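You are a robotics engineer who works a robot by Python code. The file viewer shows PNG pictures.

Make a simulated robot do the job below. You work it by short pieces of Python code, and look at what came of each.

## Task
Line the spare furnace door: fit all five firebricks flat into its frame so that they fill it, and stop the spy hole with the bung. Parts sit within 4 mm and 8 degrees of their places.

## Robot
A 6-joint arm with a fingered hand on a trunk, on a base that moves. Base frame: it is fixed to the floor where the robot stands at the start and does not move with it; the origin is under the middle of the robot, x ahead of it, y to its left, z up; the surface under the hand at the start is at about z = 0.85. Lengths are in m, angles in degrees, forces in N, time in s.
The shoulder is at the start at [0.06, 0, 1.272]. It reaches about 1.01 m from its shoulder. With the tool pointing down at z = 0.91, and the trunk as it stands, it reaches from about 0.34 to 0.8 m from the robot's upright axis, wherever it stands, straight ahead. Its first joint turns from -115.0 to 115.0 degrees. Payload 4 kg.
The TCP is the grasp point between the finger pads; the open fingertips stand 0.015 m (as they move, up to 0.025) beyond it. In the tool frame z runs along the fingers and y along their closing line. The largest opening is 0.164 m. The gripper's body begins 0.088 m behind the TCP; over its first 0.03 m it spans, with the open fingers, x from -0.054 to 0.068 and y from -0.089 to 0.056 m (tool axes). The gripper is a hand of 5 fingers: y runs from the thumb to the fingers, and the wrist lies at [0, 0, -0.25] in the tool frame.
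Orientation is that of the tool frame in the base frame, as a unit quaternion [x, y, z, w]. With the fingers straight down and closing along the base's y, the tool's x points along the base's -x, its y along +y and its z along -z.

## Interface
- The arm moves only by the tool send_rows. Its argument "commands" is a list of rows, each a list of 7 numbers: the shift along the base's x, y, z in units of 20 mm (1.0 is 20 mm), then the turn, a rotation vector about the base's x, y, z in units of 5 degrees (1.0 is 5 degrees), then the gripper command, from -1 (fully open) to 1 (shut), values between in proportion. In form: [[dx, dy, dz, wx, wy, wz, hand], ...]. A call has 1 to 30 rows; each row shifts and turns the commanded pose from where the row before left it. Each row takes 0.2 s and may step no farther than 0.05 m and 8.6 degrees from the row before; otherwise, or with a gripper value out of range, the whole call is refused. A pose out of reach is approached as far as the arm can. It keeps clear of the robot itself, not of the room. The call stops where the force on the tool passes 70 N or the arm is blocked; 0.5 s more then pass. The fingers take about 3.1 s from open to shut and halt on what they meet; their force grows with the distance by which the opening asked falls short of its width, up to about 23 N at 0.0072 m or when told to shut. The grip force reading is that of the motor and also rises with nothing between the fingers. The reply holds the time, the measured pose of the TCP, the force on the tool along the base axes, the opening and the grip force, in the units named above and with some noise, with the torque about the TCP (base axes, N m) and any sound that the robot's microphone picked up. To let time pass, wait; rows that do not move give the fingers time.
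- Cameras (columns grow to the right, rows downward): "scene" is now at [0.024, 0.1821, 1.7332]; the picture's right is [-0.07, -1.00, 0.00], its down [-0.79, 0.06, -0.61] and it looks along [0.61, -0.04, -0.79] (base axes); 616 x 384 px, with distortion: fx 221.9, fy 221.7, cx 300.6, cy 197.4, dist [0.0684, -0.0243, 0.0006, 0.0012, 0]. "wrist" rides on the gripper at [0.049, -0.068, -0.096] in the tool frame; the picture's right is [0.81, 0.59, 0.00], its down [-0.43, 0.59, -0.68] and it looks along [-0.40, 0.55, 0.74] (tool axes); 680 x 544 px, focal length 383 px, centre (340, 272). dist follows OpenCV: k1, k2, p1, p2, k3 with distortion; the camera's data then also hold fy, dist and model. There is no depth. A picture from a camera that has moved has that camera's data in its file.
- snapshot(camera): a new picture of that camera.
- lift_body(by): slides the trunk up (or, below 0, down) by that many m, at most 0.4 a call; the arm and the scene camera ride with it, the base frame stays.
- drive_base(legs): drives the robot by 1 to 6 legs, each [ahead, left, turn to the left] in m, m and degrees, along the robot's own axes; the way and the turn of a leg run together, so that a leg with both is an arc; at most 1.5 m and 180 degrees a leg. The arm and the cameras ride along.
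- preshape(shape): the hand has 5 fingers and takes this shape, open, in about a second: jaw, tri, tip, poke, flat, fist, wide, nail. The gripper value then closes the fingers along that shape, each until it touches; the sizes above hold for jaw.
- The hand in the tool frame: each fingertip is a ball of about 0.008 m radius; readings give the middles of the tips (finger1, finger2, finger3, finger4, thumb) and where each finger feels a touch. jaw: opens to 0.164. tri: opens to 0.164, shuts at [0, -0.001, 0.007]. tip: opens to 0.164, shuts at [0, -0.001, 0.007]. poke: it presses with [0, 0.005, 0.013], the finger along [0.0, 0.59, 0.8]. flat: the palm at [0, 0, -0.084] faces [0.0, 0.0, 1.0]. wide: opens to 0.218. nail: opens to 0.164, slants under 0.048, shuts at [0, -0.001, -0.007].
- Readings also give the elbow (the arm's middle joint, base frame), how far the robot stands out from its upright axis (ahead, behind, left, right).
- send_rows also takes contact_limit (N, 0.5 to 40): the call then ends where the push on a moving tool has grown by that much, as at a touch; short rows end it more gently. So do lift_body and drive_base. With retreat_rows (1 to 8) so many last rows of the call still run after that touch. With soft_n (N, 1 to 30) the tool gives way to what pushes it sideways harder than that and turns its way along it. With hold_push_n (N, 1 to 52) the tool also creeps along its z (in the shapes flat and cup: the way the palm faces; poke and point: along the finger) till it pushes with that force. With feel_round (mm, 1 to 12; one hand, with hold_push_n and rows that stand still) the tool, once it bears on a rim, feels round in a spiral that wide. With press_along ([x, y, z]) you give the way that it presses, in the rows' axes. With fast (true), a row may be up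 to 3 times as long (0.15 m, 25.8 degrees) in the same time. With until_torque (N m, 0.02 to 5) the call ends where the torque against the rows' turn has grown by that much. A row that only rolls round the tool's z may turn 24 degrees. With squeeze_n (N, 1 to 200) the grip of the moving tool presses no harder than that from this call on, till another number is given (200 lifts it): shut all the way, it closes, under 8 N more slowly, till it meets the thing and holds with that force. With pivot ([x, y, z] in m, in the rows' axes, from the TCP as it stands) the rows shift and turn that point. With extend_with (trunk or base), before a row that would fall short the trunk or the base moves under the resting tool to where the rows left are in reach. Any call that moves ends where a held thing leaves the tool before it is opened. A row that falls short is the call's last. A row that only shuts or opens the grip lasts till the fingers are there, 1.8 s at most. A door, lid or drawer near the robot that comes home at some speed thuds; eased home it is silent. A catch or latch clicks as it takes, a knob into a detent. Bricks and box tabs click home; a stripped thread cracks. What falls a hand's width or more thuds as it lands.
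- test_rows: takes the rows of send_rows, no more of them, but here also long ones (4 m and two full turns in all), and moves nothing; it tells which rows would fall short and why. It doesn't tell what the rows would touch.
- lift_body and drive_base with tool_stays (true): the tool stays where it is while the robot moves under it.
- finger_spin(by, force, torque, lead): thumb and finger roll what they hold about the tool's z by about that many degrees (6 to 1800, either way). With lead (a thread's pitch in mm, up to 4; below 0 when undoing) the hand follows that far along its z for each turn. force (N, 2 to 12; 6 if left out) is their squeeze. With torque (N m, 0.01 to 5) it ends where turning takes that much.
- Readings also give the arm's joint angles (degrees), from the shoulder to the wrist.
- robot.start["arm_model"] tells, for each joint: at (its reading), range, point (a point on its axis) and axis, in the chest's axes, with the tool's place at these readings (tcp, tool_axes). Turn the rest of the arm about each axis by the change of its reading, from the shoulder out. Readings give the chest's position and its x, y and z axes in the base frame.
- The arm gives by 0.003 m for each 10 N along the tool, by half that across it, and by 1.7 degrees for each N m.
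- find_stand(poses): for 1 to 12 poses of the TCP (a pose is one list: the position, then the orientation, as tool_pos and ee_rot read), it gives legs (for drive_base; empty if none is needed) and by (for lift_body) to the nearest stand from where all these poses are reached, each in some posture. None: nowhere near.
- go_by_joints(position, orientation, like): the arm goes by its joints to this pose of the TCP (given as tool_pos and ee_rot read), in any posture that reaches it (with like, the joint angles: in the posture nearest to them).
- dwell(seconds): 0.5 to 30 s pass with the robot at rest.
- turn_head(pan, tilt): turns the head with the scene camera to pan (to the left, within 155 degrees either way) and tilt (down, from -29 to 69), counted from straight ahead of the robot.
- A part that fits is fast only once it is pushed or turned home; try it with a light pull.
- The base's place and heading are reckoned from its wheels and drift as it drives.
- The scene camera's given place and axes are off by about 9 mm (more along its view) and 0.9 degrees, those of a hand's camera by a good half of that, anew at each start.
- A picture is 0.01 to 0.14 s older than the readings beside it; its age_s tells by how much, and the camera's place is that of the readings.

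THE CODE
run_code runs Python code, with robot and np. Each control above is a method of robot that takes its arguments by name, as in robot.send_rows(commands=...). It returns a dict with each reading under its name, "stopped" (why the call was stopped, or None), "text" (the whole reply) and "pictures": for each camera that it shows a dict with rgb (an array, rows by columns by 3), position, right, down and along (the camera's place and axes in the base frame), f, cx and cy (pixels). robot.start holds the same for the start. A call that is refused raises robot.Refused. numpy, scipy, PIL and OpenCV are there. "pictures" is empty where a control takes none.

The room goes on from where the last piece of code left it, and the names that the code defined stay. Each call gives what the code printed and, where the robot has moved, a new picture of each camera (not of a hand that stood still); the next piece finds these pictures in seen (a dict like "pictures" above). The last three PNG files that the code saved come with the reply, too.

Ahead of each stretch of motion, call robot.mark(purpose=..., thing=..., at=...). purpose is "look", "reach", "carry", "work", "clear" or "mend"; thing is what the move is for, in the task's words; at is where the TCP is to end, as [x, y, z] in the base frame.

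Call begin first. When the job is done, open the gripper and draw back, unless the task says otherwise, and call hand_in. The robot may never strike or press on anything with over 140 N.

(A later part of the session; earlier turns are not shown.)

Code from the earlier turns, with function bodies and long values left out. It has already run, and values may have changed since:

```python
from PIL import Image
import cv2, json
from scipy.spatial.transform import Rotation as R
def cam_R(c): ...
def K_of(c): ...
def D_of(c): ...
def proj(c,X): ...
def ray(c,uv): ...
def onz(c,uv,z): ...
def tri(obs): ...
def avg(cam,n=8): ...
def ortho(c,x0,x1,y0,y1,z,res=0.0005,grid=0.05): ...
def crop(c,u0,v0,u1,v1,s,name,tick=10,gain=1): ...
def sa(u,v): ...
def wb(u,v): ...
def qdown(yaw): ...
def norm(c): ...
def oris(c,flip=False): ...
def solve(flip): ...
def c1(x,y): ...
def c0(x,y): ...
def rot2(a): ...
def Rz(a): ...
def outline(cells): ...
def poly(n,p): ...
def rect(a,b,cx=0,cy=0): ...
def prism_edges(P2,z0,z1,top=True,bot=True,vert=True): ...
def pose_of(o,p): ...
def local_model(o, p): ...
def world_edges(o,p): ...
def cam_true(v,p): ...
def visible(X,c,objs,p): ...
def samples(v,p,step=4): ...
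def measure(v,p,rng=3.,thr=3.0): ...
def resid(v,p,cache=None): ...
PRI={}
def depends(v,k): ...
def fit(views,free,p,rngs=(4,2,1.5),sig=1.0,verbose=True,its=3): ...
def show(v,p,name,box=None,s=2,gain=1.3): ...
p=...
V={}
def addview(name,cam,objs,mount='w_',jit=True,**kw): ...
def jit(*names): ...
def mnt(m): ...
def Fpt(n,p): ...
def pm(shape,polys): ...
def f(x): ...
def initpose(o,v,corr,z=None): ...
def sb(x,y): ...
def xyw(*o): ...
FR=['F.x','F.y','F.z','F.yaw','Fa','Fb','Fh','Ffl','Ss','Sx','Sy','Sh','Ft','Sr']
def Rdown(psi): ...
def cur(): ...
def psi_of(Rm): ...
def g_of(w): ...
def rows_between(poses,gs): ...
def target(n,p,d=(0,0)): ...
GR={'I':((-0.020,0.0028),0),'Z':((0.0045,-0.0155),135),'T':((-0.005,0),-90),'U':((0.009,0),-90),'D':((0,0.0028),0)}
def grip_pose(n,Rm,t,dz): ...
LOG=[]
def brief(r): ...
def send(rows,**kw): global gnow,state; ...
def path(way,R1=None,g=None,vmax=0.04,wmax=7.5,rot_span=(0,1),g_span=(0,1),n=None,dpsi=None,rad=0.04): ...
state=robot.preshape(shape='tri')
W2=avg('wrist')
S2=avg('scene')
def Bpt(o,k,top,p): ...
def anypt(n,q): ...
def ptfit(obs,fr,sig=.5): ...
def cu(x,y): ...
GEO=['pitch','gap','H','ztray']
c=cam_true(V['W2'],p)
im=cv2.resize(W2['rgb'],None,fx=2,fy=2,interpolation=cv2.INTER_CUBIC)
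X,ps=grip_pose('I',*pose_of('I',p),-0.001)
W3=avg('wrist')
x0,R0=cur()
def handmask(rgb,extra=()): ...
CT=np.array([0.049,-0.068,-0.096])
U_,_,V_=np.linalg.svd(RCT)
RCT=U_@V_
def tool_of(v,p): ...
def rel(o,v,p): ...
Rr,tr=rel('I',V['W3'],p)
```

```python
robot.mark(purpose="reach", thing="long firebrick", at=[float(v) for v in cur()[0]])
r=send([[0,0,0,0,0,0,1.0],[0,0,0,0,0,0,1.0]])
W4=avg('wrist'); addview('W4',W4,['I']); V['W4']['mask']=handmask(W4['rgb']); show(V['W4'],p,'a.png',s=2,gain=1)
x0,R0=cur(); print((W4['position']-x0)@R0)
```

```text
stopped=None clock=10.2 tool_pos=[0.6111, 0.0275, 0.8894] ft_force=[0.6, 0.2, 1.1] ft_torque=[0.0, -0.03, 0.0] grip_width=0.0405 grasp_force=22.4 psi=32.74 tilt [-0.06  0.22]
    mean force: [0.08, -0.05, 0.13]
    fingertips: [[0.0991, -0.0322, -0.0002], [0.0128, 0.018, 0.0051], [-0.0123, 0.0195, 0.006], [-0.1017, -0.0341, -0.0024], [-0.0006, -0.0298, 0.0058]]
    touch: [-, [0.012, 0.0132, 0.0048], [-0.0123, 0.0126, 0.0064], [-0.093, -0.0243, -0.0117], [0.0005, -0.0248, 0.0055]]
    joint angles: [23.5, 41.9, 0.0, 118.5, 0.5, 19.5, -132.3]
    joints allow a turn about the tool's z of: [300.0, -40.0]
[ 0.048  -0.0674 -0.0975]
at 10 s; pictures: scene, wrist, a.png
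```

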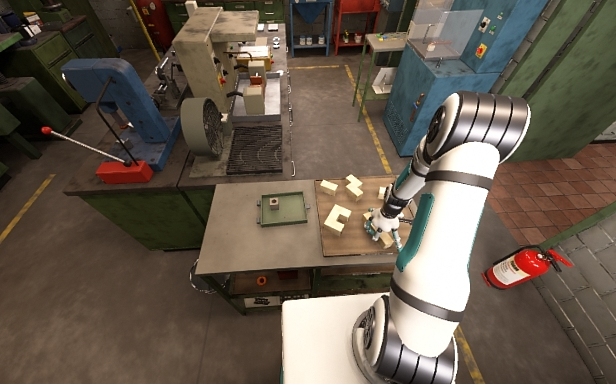

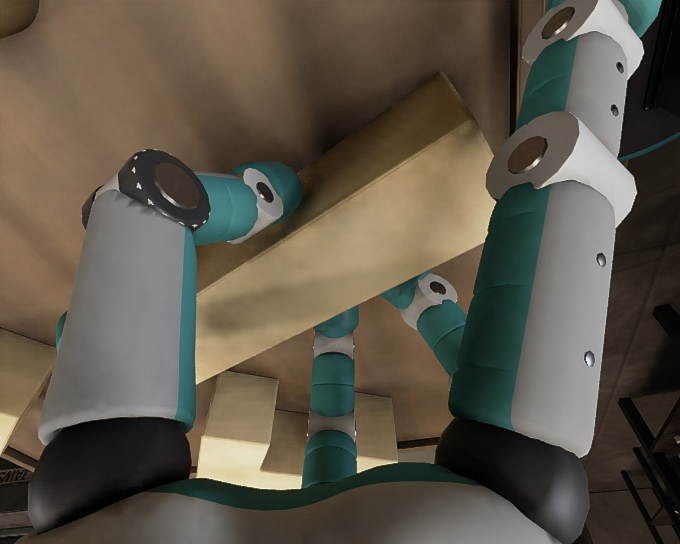

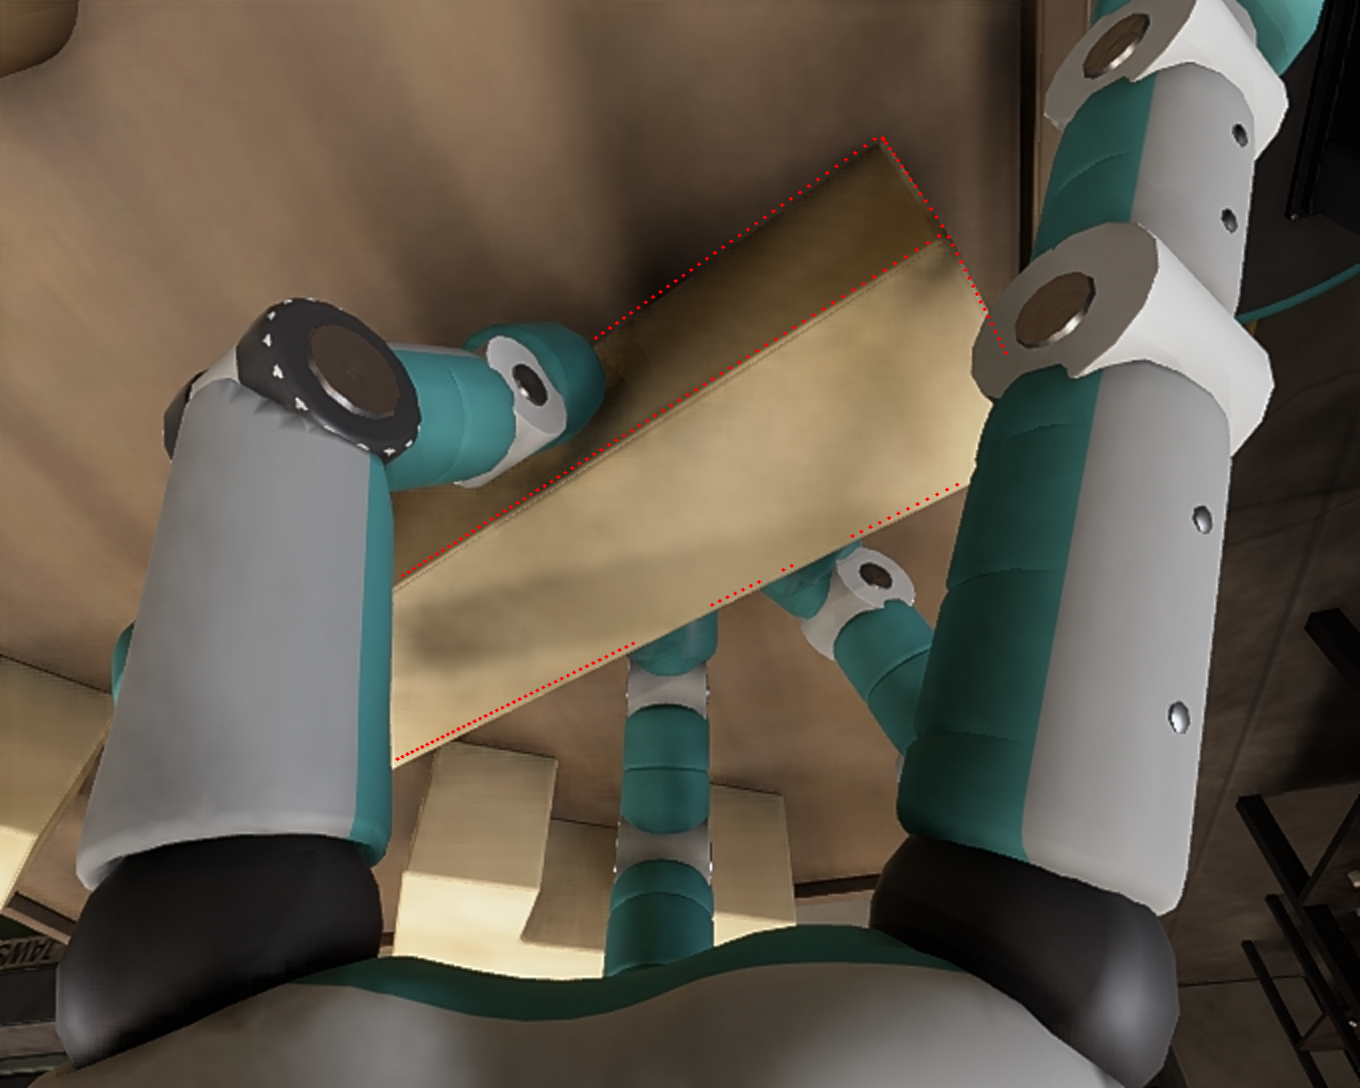

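```python
p['rho']=0.0012
def brick_edges_rounded(o,p,campos):
    Rm,t=pose_of(o,p); e0=(campos-t)@Rm; P2=poly(o[0],p); n=len(P2); rho=p['rho']; H=p['H']
    E=np.array(prism_edges(P2,0,H)); d=np.roll(P2,-1,0)-P2; d/=np.linalg.norm(d,axis=1)[:,None]; N=np.c_[d[:,1],-d[:,0],np.zeros(n)]
    n1=np.repeat(N,3,0); n2=np.zeros_like(n1); n2[0::3]=[0,0,1]; n2[1::3]=[0,0,-1]; n2[2::3]=np.roll(N,1,0)
    dp=np.roll(d,1,0); conv=np.ones(3*n,bool); conv[2::3]=(dp[:,0]*d[:,1]-dp[:,1]*d[:,0])>0
    e=e0-E[:,0]; a=(e*n1).sum(1); b=(e*n2).sum(1); L=np.hypot(a,b); a/=L; b/=L
    crease=(a>0)&(b>0)
    m1=np.where(crease,.7071,np.abs(b)); m2=np.where(crease,.7071,np.abs(a))
    off=rho*((m1-1)[:,None]*n1+(m2-1)[:,None]*n2)*conv[:,None]
    return (E+off[:,None,:])@Rm.T+t, np.where(crease,.35,1.)
def resid(v,p,cache=None):
    c=cam_true(v,p); out=[]
    for o,ei,tt,m,n,w in v['meas']:
        if o[0] in 'UITZD': E,ww=brick_edges_rounded(o,p,c['position']); w=w*ww[ei]
        else: E=world_edges(o,p)
        X=E[ei,0]+(E[ei,1]-E[ei,0])*tt[:,None]
        out.append(((proj(c,X)-m)*n).sum(1)*w)
    if 'extra' in v: out.append(np.array(v['extra'](v,p)))
    return np.concatenate(out) if out else np.zeros(0)
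def copyobj(a,b,tilt=True):
    for k in ('.x','.y','.yaw'): p[b+k]=p[a+k]
    p[b+'.z']=p.get(a+'.z',p['ztray'])
    if tilt: p[b+'.rx']=p.get(a+'.rx',0.); p[b+'.ry']=p.get(a+'.ry',0.)
def six(o): return [o+k for k in ('.x','.y','.z','.yaw','.rx','.ry')]
copyobj('I','I4'); V['W4']['objs']=['I4','U']; V['W4']['mask']=handmask(W4['rgb'],[[(484,190),(495,135),(530,110),(540,250),(485,250)]])
fit([V['W4']],jit('W4')+six('I4'),p,rngs=(5,3,1.5),verbose=2)
Rr,tr=rel('I4',V['W4'],p); print('top centre in tool',tr+Rr@[0,0,p['H']],R.from_matrix(Rr@Rdown(0).T).as_rotvec(degrees=True))
def tips_overlay(v,st,name,q=None):
    q=q or p; c=cam_true(v,q); xt,Rt=tool_of(v,q); im=cv2.resize(v['cam']['rgb'],None,fx=2,fy=2,interpolation=cv2.INTER_CUBIC)
    for t in st['fingertips']:
        Xw=xt+Rt@t; u=proj(c,Xw)[0]; d=(Xw-c['position'])@c['along']; cv2.circle(im,(int(u[0]*2+.5),int(u[1]*2+.5)),int(2*383*.009/d),(255,0,0),1)
    for t in st.get('touch',[]) or []:
        if t is not None and not isinstance(t,str):
            u=proj(c,xt+Rt@t)[0]; cv2.circle(im,(int(u[0]*2+.5),int(u[1]*2+.5)),4,(255,255,0),-1)
    Image.fromarray(im).save(name)
print(state.get('touch'))
q={**p,'w_tz':-0.013}
tips_overlay(V['W2'],LOG[0],'a.png',q); tips_overlay(V['W4'],state,'b.png',q)
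```

```text
W4.tx=0.0001(0.0003)  W4.ty=0.0001(0.0003)  W4.tz=-0.0001(0.0003)  W4.rx=-0.0093(0.0594)  W4.ry=-0.0020(0.0709)  W4.rz=0.0030(0.0612)  I4.x=0.6284(0.0004)  I4.y=0.0369(0.0003)  I4.z=0.8511(0.0004)  I4.yaw=33.2992(0.2526)  I4.rx=0.7145(0.2220)  I4.ry=0.5269(0.2964)
W4 n=277 med=0.07
top centre in tool [-0.0186 -0.0025 -0.0031] [-0.8848  0.1581 -0.4525]
[None, [0.012, 0.0132, 0.0048], [-0.0123, 0.0126, 0.0064], [-0.093, -0.0243, -0.0117], [0.0005, -0.0248, 0.0055]]
at 10 s; pictures: a.png, b.png
```

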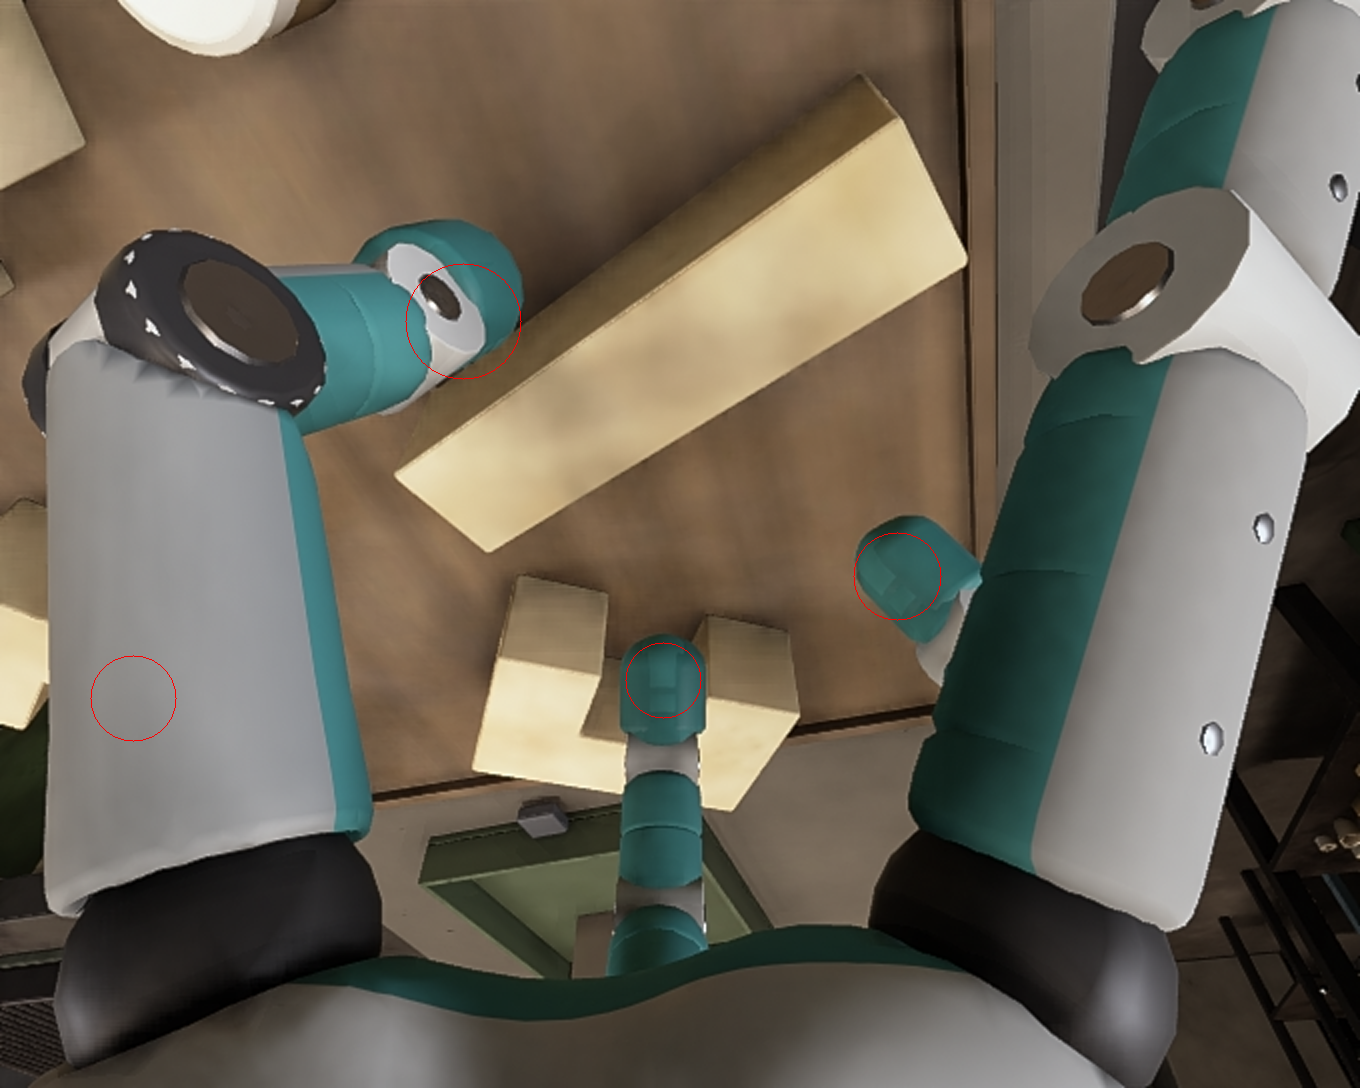

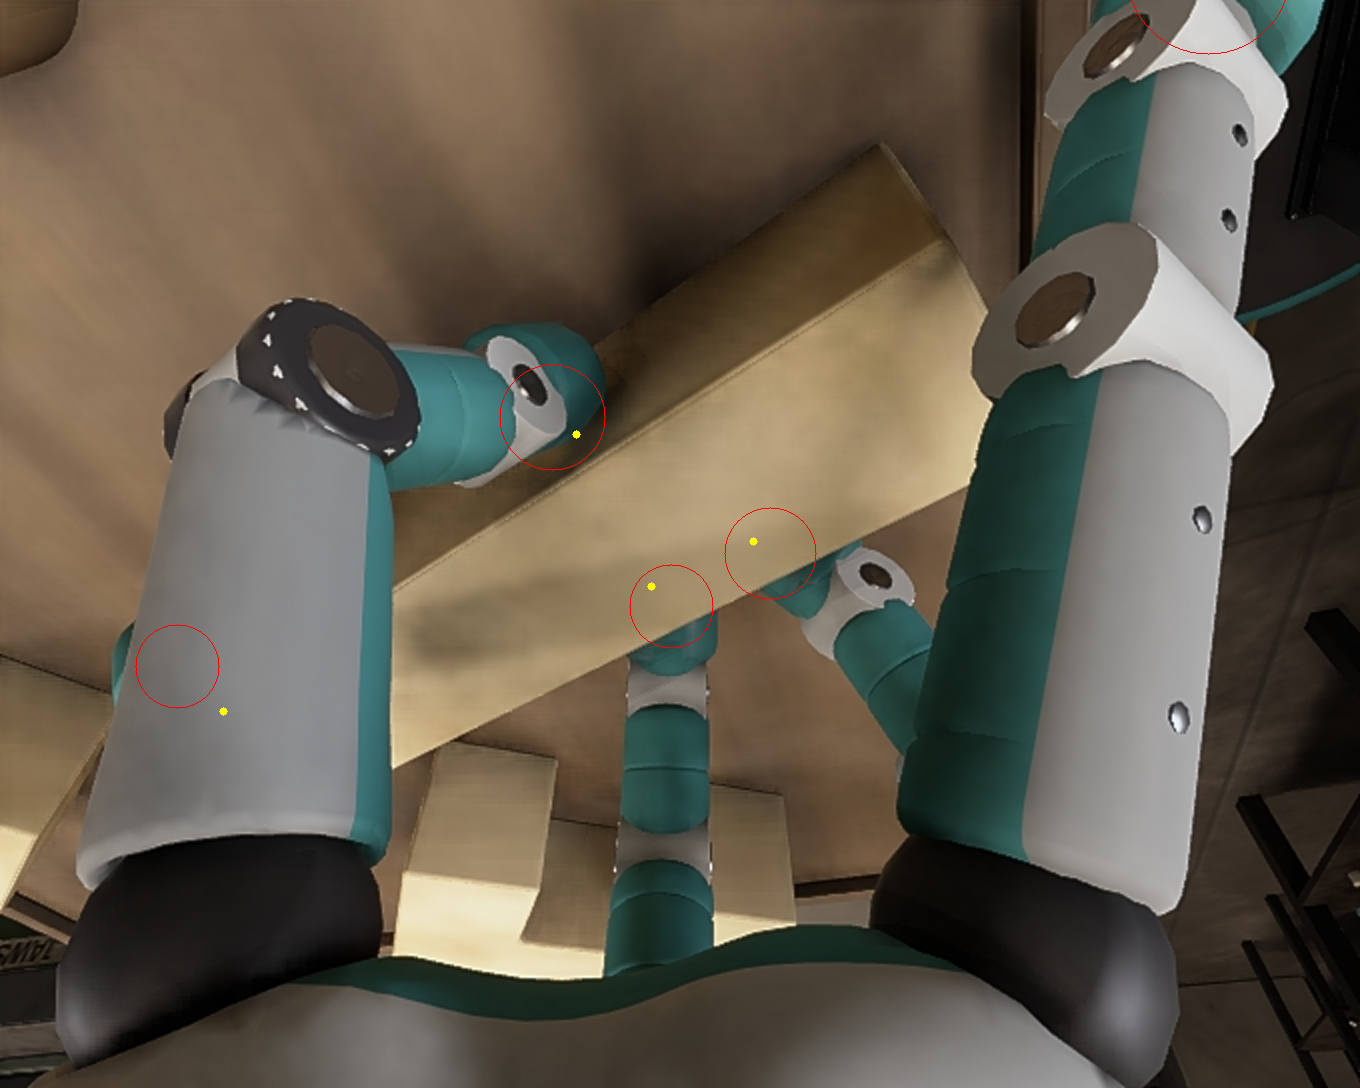

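```python
def ex4(v,p):
    Rr,tr=rel('I4',v,p); P2=poly('I',p); w=P2[2,1]; H=p['H']
    loc=lambda x: Rr.T@(np.array(x)-tr)
    return [(loc([0.012,0.0132,0.0048])[1]-w)/.0007*.2,(loc([-0.0123,0.0126,0.0064])[1]-w)/.0007*.2,(loc([0.0005,-0.0248,0.0055])[1]+w)/.0007*.2,(loc([-0.093,-0.0243,-0.0117])[2]-H)/.001*.2,(p['I4.z']-p['ztray'])/.0003*.2]
V['W4']['extra']=ex4
# start near the new optimum
d=np.array([0.0025,-0.0035,-0.0095]); dc=RCT@d; p['w_ty']+=dc[1]; p['w_tz']+=dc[2]
for o,v in (('I','W3'),('I4','W4'),('U','W2'),('F','W1')):
    dw=tool_of(V[v],p)[1]@d; p[o+'.x']+=dw[0]; p[o+'.y']+=dw[1]
    if o+'.z' in p: p[o+'.z']+=dw[2]
p['ztray']+=0.0095; p['I4.z']=p['ztray']; p['I4.rx']=p['I4.ry']=0.
PRI['w_ty']=(0,.005); PRI['w_tz']=(0,.01); PRI['I4.rx']=(0,.3); PRI['I4.ry']=(0,.1)
WV=['W0','W1','W2','W3','W4']
def refit(views,free,keep=True,**kw):
    # first solve on the edge points already matched, then match again
    global measure
    m0=measure
    if keep:
        measure=lambda v,p,rng: v['meas'] if 'meas' in v else m0(v,p,rng)
        try: fit(views,free,p,rngs=(30,4),sig=kw.get('sig',1),verbose=False)
        finally: measure=m0
    return fit(views,free,p,**kw)
refit([V[n] for n in WV],FR+['o.x','o.y','o.yaw']+GEO+['rho']+xyw(*'UI')+six('I4')+mnt('w_')+jit(*WV),rngs=(1.5,1.2),sig=.5)
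print(np.round(ex4(V['W4'],p),2)); Rr,tr=rel('I4',V['W4'],p); print('top centre in tool',tr+Rr@[0,0,p['H']],R.from_matrix(Rr@Rdown(0).T).as_rotvec(degrees=True))
print({k:round(float(p[k]),4) for k in jit(*WV)})
tips_overlay(V['W2'],LOG[0],'a.png'); tips_overlay(V['W4'],state,'b.png')
```

```text
F.x=0.6823(0.0019)  F.y=0.4530(0.0015)  F.z=0.8532(0.0025)  F.yaw=16.2279(0.1590)  Fa=0.1623(0.0004)  Fb=0.2020(0.0005)  Fh=0.0233(0.0001)  Ffl=0.0057(0.0002)  Ss=0.0387(0.0002)  Sx=0.0200(0.0002)  Sy=0.0401(0.0002)  Sh=0.0449(0.0003)  Ft=0.0034(0.0001)  Sr=0.0115(0.0001)  o.x=0.0007(0.0010)  o.y=0.0013(0.0014)  o.yaw=0.0010(0.0943)  pitch=0.0401(0.0001)  gap=0.0008(0.0001)  H=0.0429(0.0002)  ztray=0.8578(0.0025)  rho=0.0002(0.0002)  U.x=0.6504(0.0015)  U.y=0.2024(0.0014)  U.yaw=-109.9728(0.1623)  I.x=0.6278(0.0014)  I.y=0.0312(0.0015)  I.yaw=33.2241(0.1523)  I4.x=0.6272(0.0014)  I4.y=0.0315(0.0016)  I4.z=0.8590(0.0024)  I4.yaw=33.4038(0.1811)  I4.rx=0.5176(0.1258)  I4.ry=0.0907(0.0862)  w_tx=0.0046(0.0013)  w_ty=-0.0004(0.0020)  w_tz=-0.0143(0.0022)  w_rx=-0.3672(0.0530)  w_ry=0.0770(0.1190)  w_rz=0.1734(0.1149)
W0 n=628 med=0.07; W1 n=663 med=0.07; W2 n=514 med=0.09; W3 n=328 med=0.08; W4 n=284 med=0.08
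[ 0.02 -0.23  0.12  0.11  0.78]
top centre in tool [-0.0147 -0.006  -0.0112] [-0.5257 -0.1192 -0.5514]
{'W0.tx': 0.0, 'W0.ty': 0.0001, 'W0.tz': -0.0001, 'W0.rx': -0.0438, 'W0.ry': -0.0194, 'W0.rz': -0.0062, 'W1.tx': -0.0001, 'W1.ty': 0.0003, 'W1.tz': -0.0005, 'W1.rx': -0.0106, 'W1.ry': 0.0668, 'W1.rz': -0.0053, 'W2.tx': 0.0009, 'W2.ty': -0.0, 'W2.tz': -0.0001, 'W2.rx': -0.0043, 'W2.ry': -0.0449, 'W2.rz': 0.0253, 'W3.tx': -0.0006, 'W3.ty': -0.0001, 'W3.tz': 0.0005, 'W3.rx': 0.1083, 'W3.ry': 0.0322, 'W3.rz': -0.0207, 'W4.tx': -0.0001, 'W4.ty': -0.0001, 'W4.tz': 0.0001, 'W4.rx': -0.0565, 'W4.ry': -0.0105, 'W4.rz': 0.0092}
at 10 s; pictures: a.png, b.png
```

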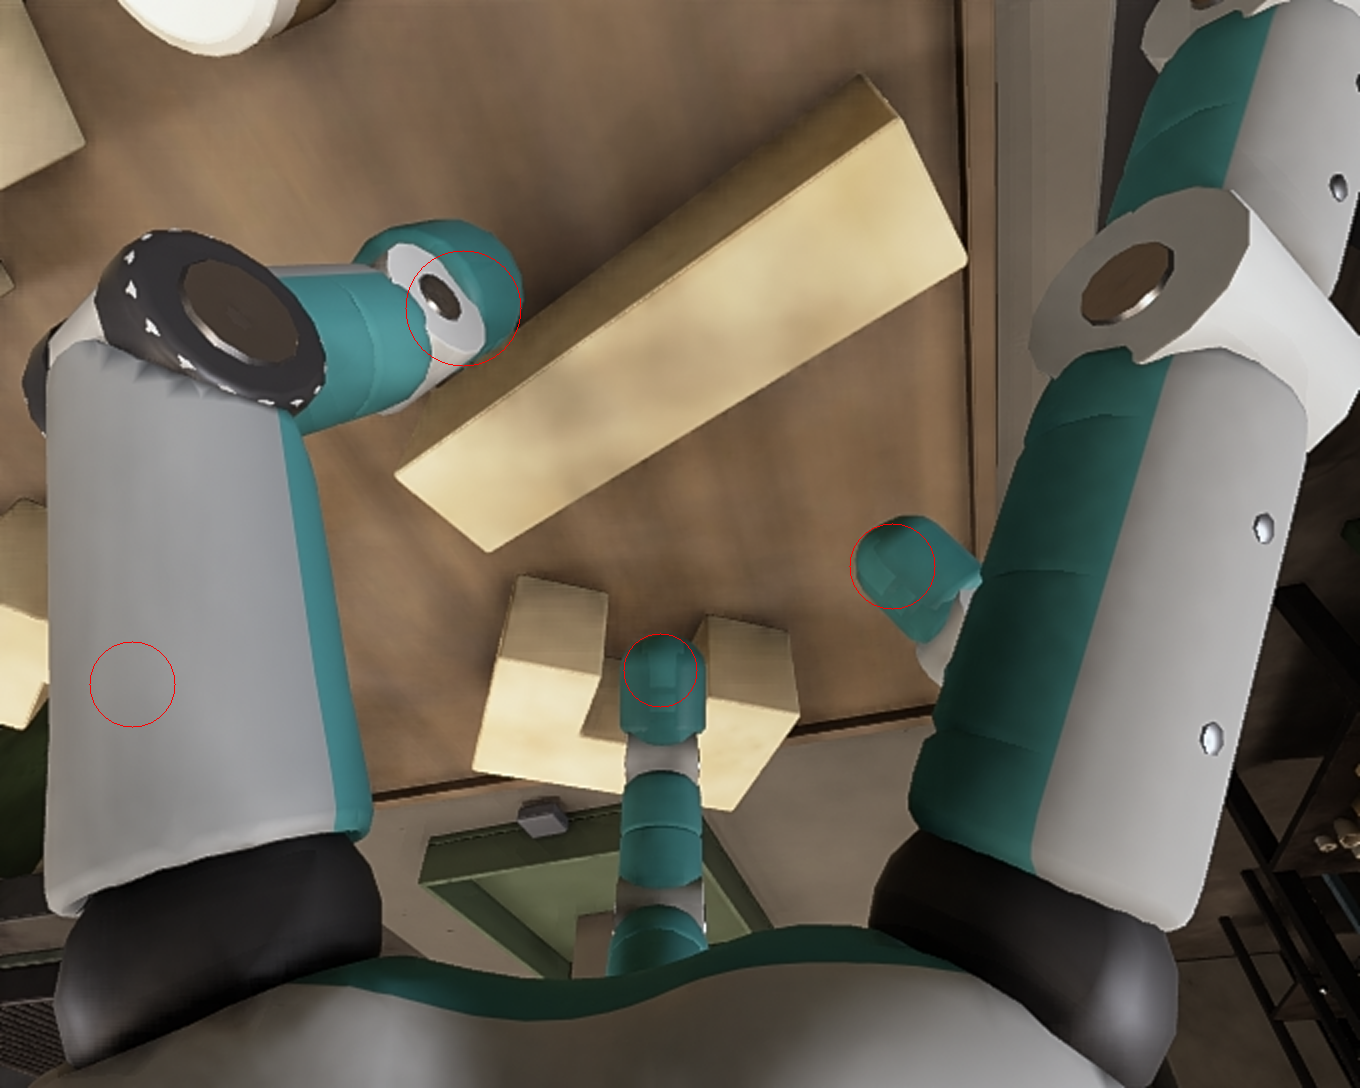

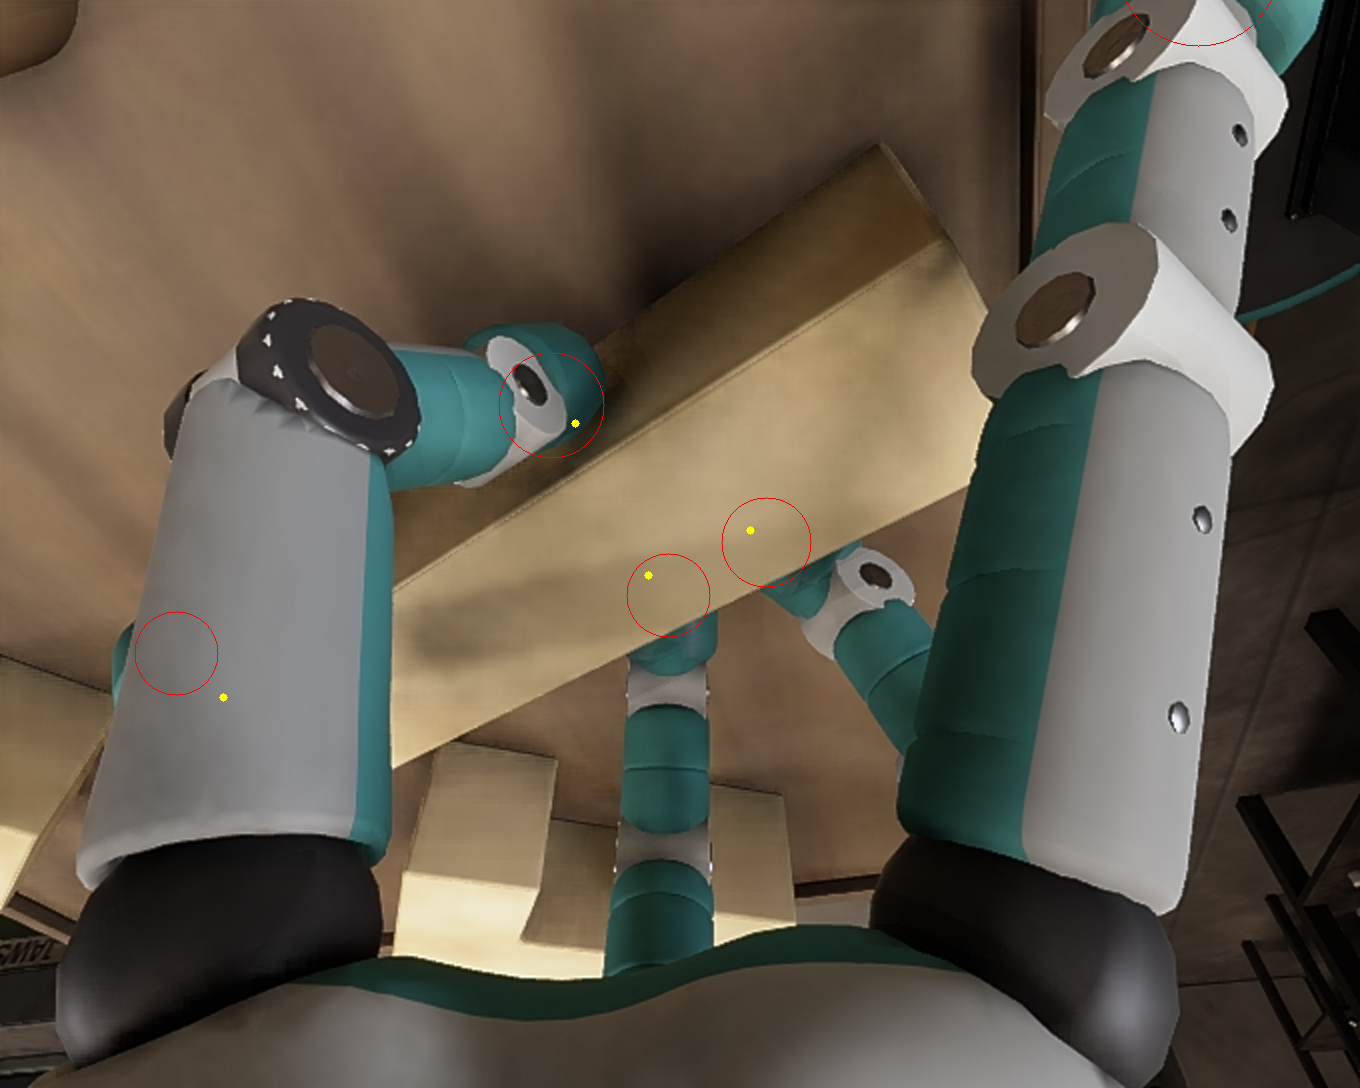

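```python
EST=None
def cur():
    if EST is not None and EST[2] is state: return EST[0].copy(),EST[1].copy()
    return np.array(state['tool_pos'],float), R.from_quat(state['ee_rot']).as_matrix()
def setest(v):
    global EST
    EST=(*tool_of(V[v],p),state)
def tool_for(Rb,tb,Rr,tr):
    Rt=Rb@Rr.T; return tb-Rt@tr,Rt
setest('W4'); Rr,tr=rel('I4',V['W4'],p)
Rb,tb=target('I',p); X,Rt=tool_for(Rb,tb,Rr,tr); print(X,psi_of(Rt))
x0,R0=cur()
robot.mark(purpose="carry", thing="long firebrick", at=[float(v) for v in X])
r=send(path([x0+[0,0,0.09],[X[0],X[1],x0[2]+0.09],X+[0,0,0.056]],Rt,vmax=0.035,rot_span=(.15,.85),rad=0.035)+[[0,0,0,0,0,0,1.]]*2)
def look(name,objs,held=None,extra=(),n=8):
    c=avg('wrist',n); v=addview(name,c,objs); v['mask']=handmask(c['rgb'],extra)
    for a in 'xyz': PRI[name+'.t'+a]=(0,.0007)
    if held:
        o,Rr,tr=held; xt,Rt=tool_of(v,p); setpose(o,Rt@Rr,xt+Rt@tr)
    return v
def setpose(o,Rm,t):
    yaw=np.degrees(np.arctan2(Rm[1,0],Rm[0,0])); rv=R.from_matrix(Rm@Rz(-yaw)).as_rotvec(degrees=True)
    p[o+'.x'],p[o+'.y'],p[o+'.z']=t; p[o+'.yaw']=yaw+rv[2]; p[o+'.rx'],p[o+'.ry']=rv[:2]
KN=[[(484,190),(495,135),(530,110),(540,250),(485,250)]]
look('W5',['F','I5'],('I5',Rr,tr),KN); show(V['W5'],p,'a.png',s=2,gain=1.1)
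```

```text
[0.6441 0.5317 0.8849] 15.677043105125634
stopped=None clock=15.8 tool_pos=[0.6432, 0.5323, 0.9409] ft_force=[-0.4, 0.2, -2.5] ft_torque=[0.02, 0.02, 0.02] grip_width=0.0399 grasp_force=22.8 psi=15.98 tilt [ 0.47 -0.86]
    mean force: [0.27, -0.11, -2.48]
    fingertips: [[0.0988, -0.0319, 0.0], [0.0121, 0.0182, 0.0065], [-0.0116, 0.0175, 0.0065], [-0.1001, -0.0333, 0.0005], [-0.0006, -0.0298, 0.0058]]
    touch: [-, [0.0116, 0.0129, 0.0064], [-0.0116, 0.0134, 0.0066], [-0.0936, -0.0241, -0.0084], [0.0, -0.0258, 0.0065]]
    joint angles: [-28.9, 55.6, 0.0, 77.2, -1.1, 47.3, -61.9]
    joints allow a turn about the tool's z of: [230.0, -110.0]
at 16 s; pictures: scene, wrist, a.png
```

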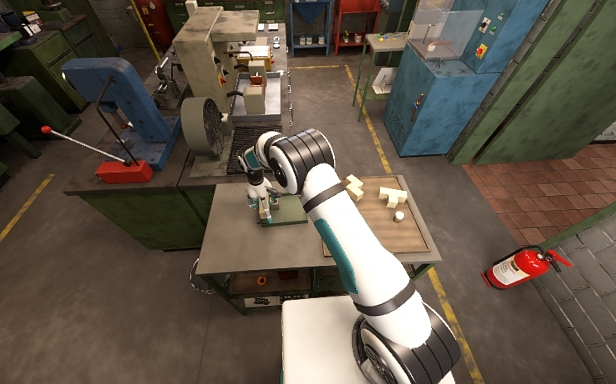

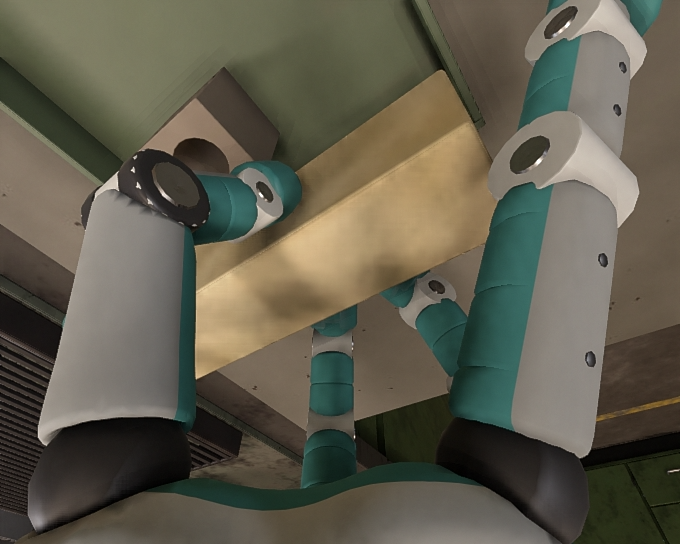

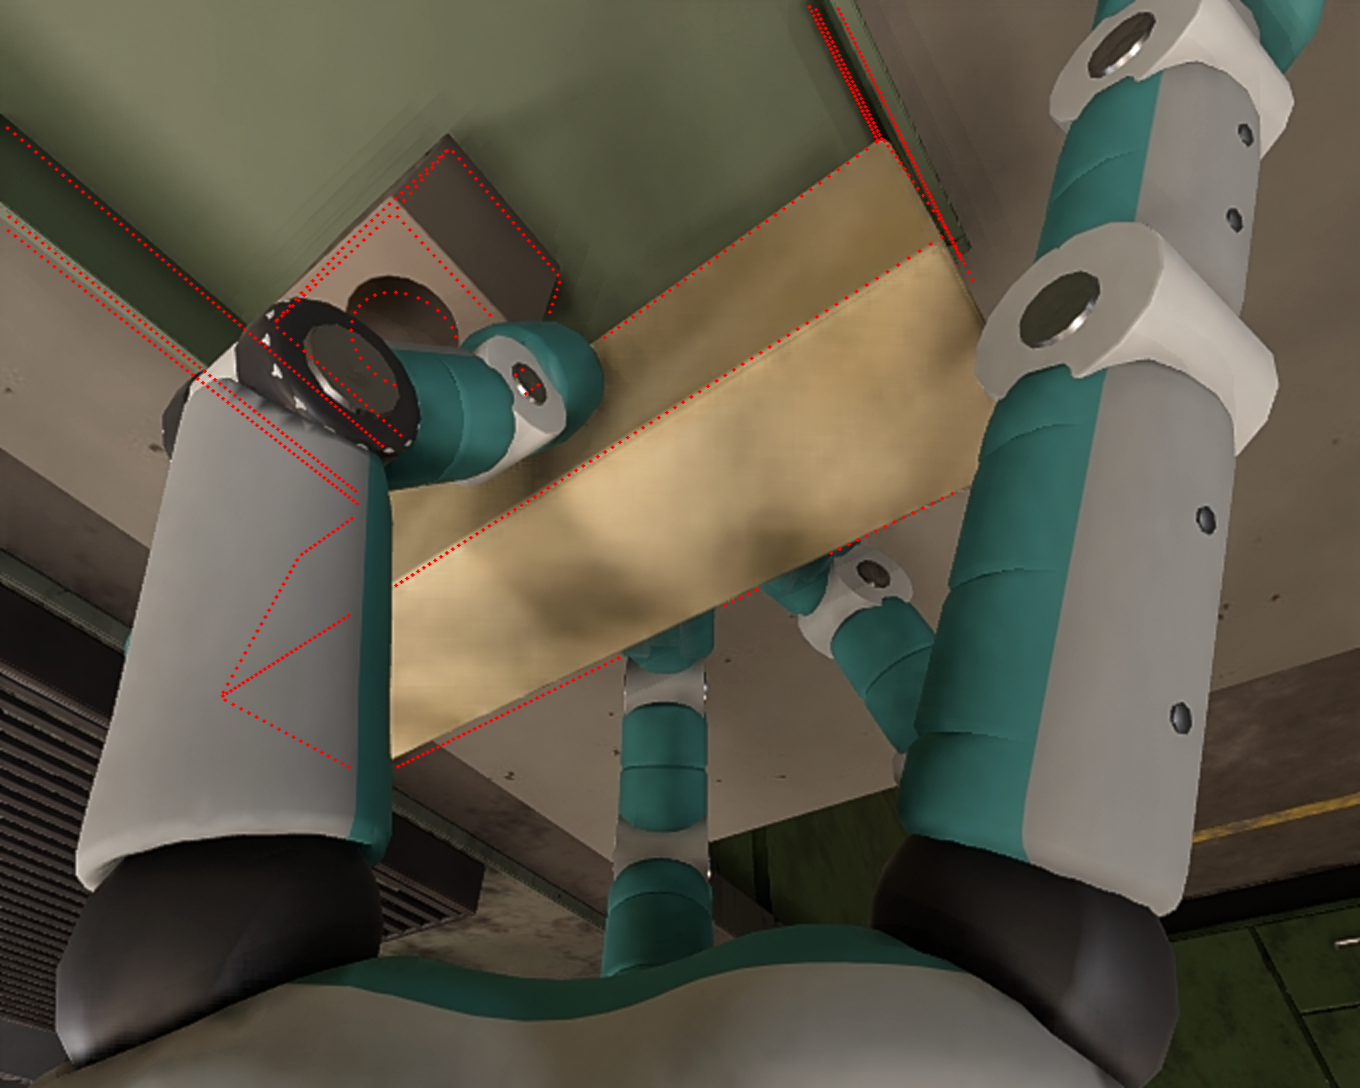

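```python
def P2x(*pts): return [(x/2,y/2) for x,y in pts]
TH5=P2x((70,870),(160,440),(165,400),(235,335),(290,293),(370,310),(400,342),(465,340),(480,320),(560,318),(606,360),(600,410),(550,450),(470,490),(395,495),(396,860),(385,960),(70,960))
V['W5']['mask']=handmask(V['W5']['cam']['rgb'],KN+[TH5])
fit([V['W5']],six('I5'),p,rngs=(6,3,1.5))
V['W5']['objs']=['F']; V['W5']['occ']=['I5']
ob=[('W5',('st',-1,-1),wb(394,197)),('W5',('sb',-1,-1),wb(449,133)),('W5',('sb',-1,1),wb(561,266))]
print([proj(cam_true(V['W5'],p),anypt(n,p))[0]-uv for v,n,uv in ob])
ptfit(ob,['F.x','F.y'])
fit([V['W5']],['F.x','F.y','F.z','F.yaw'],p,rngs=(3,2,1.5))
V['W5']['objs']=['F','I5']; V['W5']['occ']=[]; V['W5']['meas']=measure(V['W5'],p,1.5)
WV=['W0','W1','W2','W3','W4','W5']
refit([V[n] for n in WV],FR+['o.x','o.y','o.yaw']+GEO+['rho']+xyw(*'UI')+six('I4')+six('I5')+mnt('w_')+jit(*WV),rngs=(1.5,1.2),sig=.5)
print({k:round(float(p[k]),4) for k in jit(*WV)})
def inframe(o,p,n=None):
    Rf,tf=target(n or o[0],p); Rm,t=pose_of(o,p); return (Rf.T@(t-tf)*1000).round(2),R.from_matrix(Rf.T@Rm).as_rotvec(degrees=True).round(2)
print('I vs place (mm,deg)',inframe('I5',p)); Rr,tr=rel('I5',V['W5'],p); print('top centre in tool',tr+Rr@[0,0,p['H']],R.from_matrix(Rr@Rdown(0).T).as_rotvec(degrees=True))
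show(V['W5'],p,'a.png',(0,0,520,400),3,1.2)
```

```text
I5.x=0.6586(0.0002)  I5.y=0.5287(0.0002)  I5.z=0.9086(0.0003)  I5.yaw=16.9546(0.1748)  I5.rx=-1.2270(0.1736)  I5.ry=1.5603(0.2144)
W5 n=247 med=0.10
[array([-0.173 ,  7.7899]), array([0.3943, 7.338 ]), array([-0.0882,  6.2235])]
{'F.x': 0.6807, 'F.y': 0.4504} 1.2
F.x=0.6804(0.0001)  F.y=0.4498(0.0001)  F.z=0.8542(0.0002)  F.yaw=16.1447(0.1128)
W5 n=358 med=0.18
F.x=0.6809(0.0016)  F.y=0.4517(0.0013)  F.z=0.8538(0.0024)  F.yaw=16.3597(0.1069)  Fa=0.1615(0.0003)  Fb=0.2011(0.0004)  Fh=0.0234(0.0001)  Ffl=0.0056(0.0001)  Ss=0.0384(0.0001)  Sx=0.0201(0.0001)  Sy=0.0399(0.0001)  Sh=0.0448(0.0002)  Ft=0.0033(0.0000)  Sr=0.0115(0.0001)  o.x=0.0007(0.0010)  o.y=0.0008(0.0014)  o.yaw=-0.0169(0.0923)  pitch=0.0399(0.0001)  gap=0.0008(0.0001)  H=0.0426(0.0002)  ztray=0.8586(0.0024)  rho=0.0001(0.0002)  U.x=0.6499(0.0015)  U.y=0.2022(0.0014)  U.yaw=-109.8569(0.1174)  I.x=0.6278(0.0014)  I.y=0.0317(0.0015)  I.yaw=33.3616(0.1051)  I4.x=0.6272(0.0014)  I4.y=0.0320(0.0015)  I4.z=0.8597(0.0024)  I4.yaw=33.5444(0.1440)  I4.rx=0.5214(0.1240)  I4.ry=0.0964(0.0862)  I5.x=0.6591(0.0017)  I5.y=0.5302(0.0013)  I5.z=0.9083(0.0024)  I5.yaw=17.0914(0.1490)  I5.rx=-1.2242(0.1182)  I5.ry=1.6454(0.1309)  w_tx=0.0040(0.0013)  w_ty=0.0000(0.0019)  w_tz=-0.0135(0.0022)  w_rx=-0.3943(0.0467)  w_ry=-0.0761(0.0821)  w_rz=0.2413(0.0823)
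W0 n=630 med=0.08; W1 n=666 med=0.07; W2 n=511 med=0.08; W3 n=329 med=0.09; W4 n=286 med=0.09; W5 n=524 med=0.08
{'W0.tx': 0.0, 'W0.ty': 0.0, 'W0.tz': -0.0004, 'W0.rx': -0.0741, 'W0.ry': -0.0264, 'W0.rz': -0.0047, 'W1.tx': -0.0005, 'W1.ty': -0.0009, 'W1.tz': -0.0006, 'W1.rx': -0.0731, 'W1.ry': 0.09, 'W1.rz': -0.0368, 'W2.tx': 0.0009, 'W2.ty': 0.0, 'W2.tz': -0.0001, 'W2.rx': 0.0214, 'W2.ry': -0.0668, 'W2.rz': 0.0308, 'W3.tx': -0.0006, 'W3.ty': -0.0001, 'W3.tz': 0.0009, 'W3.rx': 0.131, 'W3.ry': 0.0063, 'W3.rz': -0.0136, 'W4.tx': -0.0001, 'W4.ty': -0.0001, 'W4.tz': 0.0003, 'W4.rx': -0.0177, 'W4.ry': -0.0315, 'W4.rz': 0.0209, 'W5.tx': 0.0006, 'W5.ty': 0.001, 'W5.tz': -0.0006, 'W5.rx': 0.0283, 'W5.ry': 0.0869, 'W5.rz': 0.0091}
I vs place (mm,deg) (array([ 1.23,  1.69, 54.47]), array([-0.7 ,  1.93,  0.73]))
top centre in tool [-0.0157 -0.0056 -0.0097] [-0.1517  1.9018 -1.1275]
at 16 s; pictures: a.png
```

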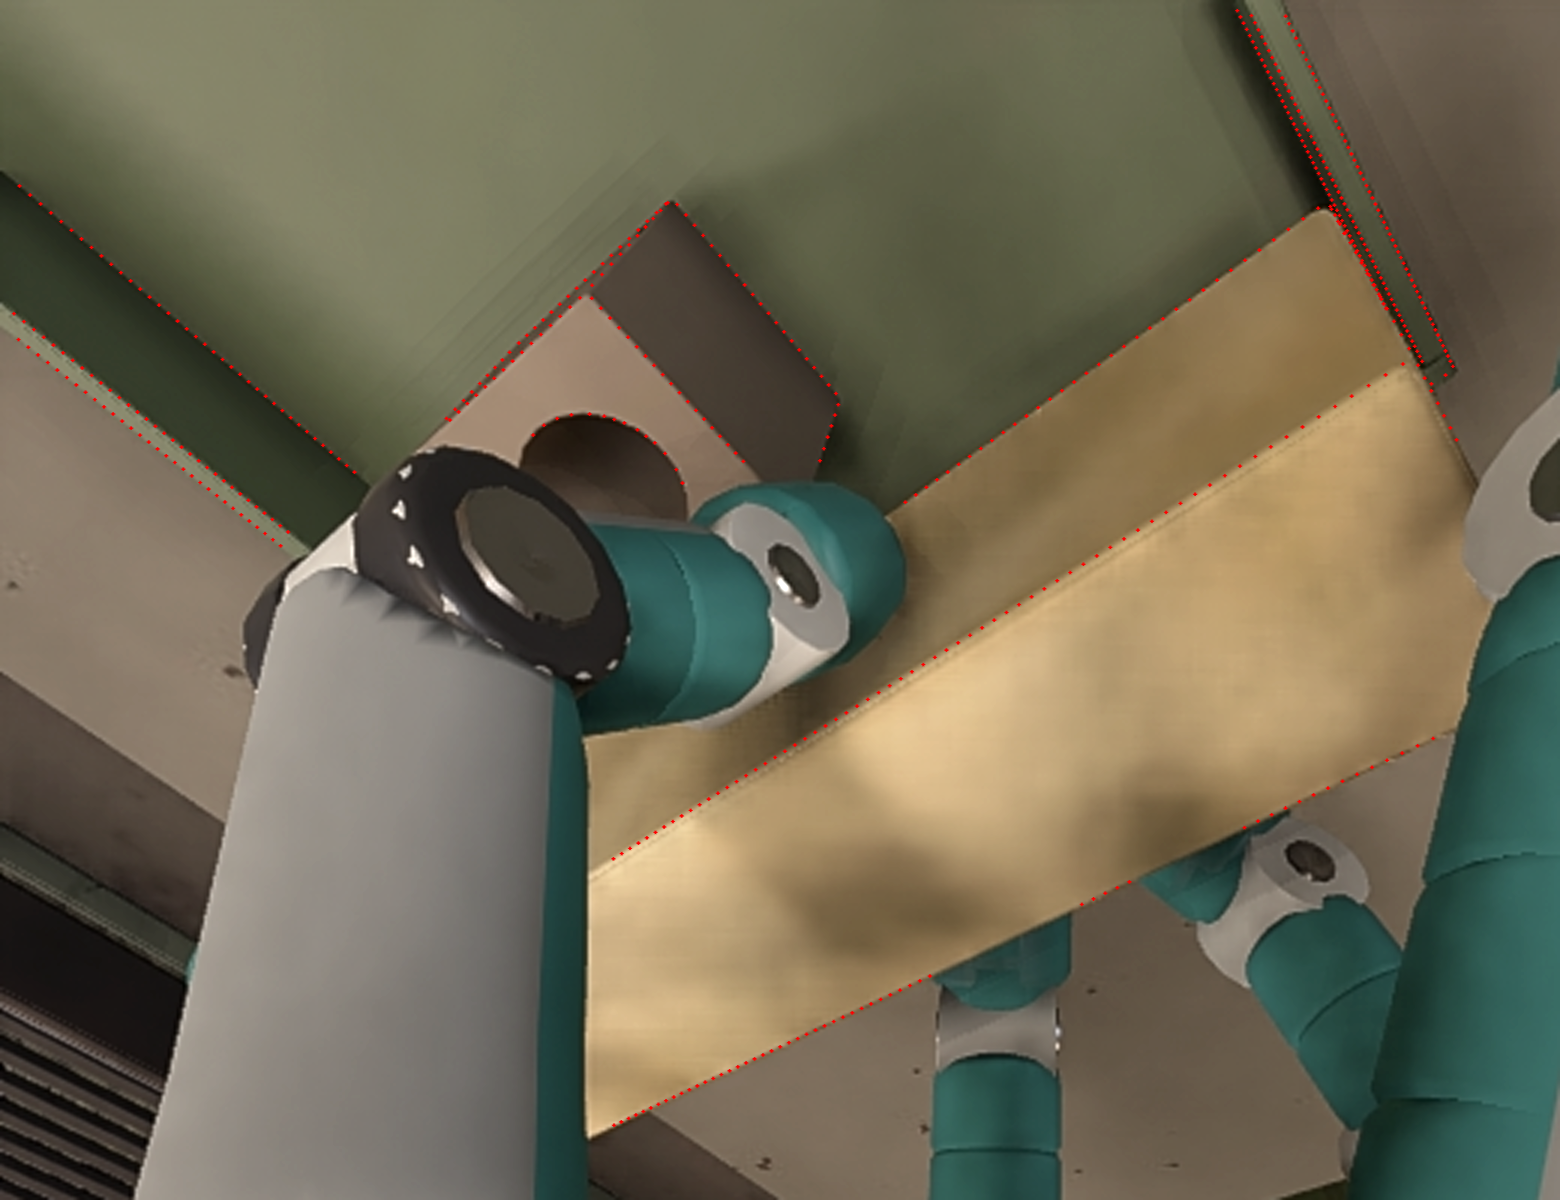

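```python
setest('W5'); Rr,tr=rel('I5',V['W5'],p)
Rb,tb=target('I',p,(0,0.0003)); X,Rt=tool_for(Rb,tb,Rr,tr); print(X,psi_of(Rt))
robot.mark(purpose="carry", thing="long firebrick", at=[float(v) for v in X+[0,0,.007]])
x0,R0=cur()
poses=[(x0,R0),(X+[0,0,.051],Rt),(X+[0,0,.044],Rt),(X+[0,0,.036],Rt),(X+[0,0,.029],Rt)]
r=send(rows_between(poses,[1.]*4),contact_limit=4)
v=look('W6',['F','I6'],('I6',Rr,tr),KN+[TH5])
def local_fit(name,o,first=(4,2,1.2)):
    v=V[name]; pr=dict(PRI)
    for a in 'xyz': PRI[name+'.t'+a]=(0,.002); PRI[name+'.r'+a]=(0,.12)
    fit([v],jit(name)+six(o),p,rngs=first,sig=.5,verbose=2); PRI.update(pr)
    print(o,'vs place (mm,deg)',inframe(o,p)); Rr,tr=rel(o,v,p); print('top centre in tool',tr+Rr@[0,0,p['H']],R.from_matrix(Rr@Rdown(GR[o[0]][1]).T).as_rotvec(degrees=True)); setest(name)
    return Rr,tr
Rr,tr=local_fit('W6','I6')
show(V['W6'],p,'a.png',(0,0,520,400),3,1.2)
```

```text
[0.642  0.5298 0.8862] 15.22983089253188
stopped=None clock=17.3 tool_pos=[0.6402, 0.5301, 0.9135] ft_force=[0.1, 0.3, -2.8] ft_torque=[0.02, 0.06, -0.03] grip_width=0.0399 grasp_force=22.7 psi=14.95 tilt [1.9  0.48]
    fingertips: [[0.0988, -0.0319, 0.0], [0.0121, 0.0182, 0.0065], [-0.0116, 0.0175, 0.0065], [-0.1001, -0.0333, 0.0005], [-0.0006, -0.0298, 0.0058]]
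    touch: [-, [0.0124, 0.0132, 0.0049], [-0.0121, 0.0132, 0.0065], [-0.0945, -0.0237, -0.0089], [-0.0004, -0.0258, 0.0054]]
    joint angles: [-29.0, 57.0, 0.0, 79.3, -1.5, 41.9, -60.4]
    joints allow a turn about the tool's z of: [230.0, -110.0]
W6.tx=-0.0011(0.0002)  W6.ty=0.0002(0.0002)  W6.tz=-0.0012(0.0002)  W6.rx=0.1309(0.0830)  W6.ry=-0.0994(0.0651)  W6.rz=-0.1521(0.0595)  I6.x=0.6577(0.0001)  I6.y=0.5285(0.0001)  I6.z=0.8825(0.0002)  I6.yaw=15.9362(0.1009)  I6.rx=-0.1366(0.1206)  I6.ry=-0.0668(0.1141)
W6 n=453 med=0.12
I6 vs place (mm,deg) (array([-0.61,  0.48, 28.63]), array([-0.15, -0.03, -0.42]))
top centre in tool [-0.0159 -0.0055 -0.0097] [ 0.0662  2.1809 -1.0764]
at 17 s; pictures: scene, wrist, a.png
```

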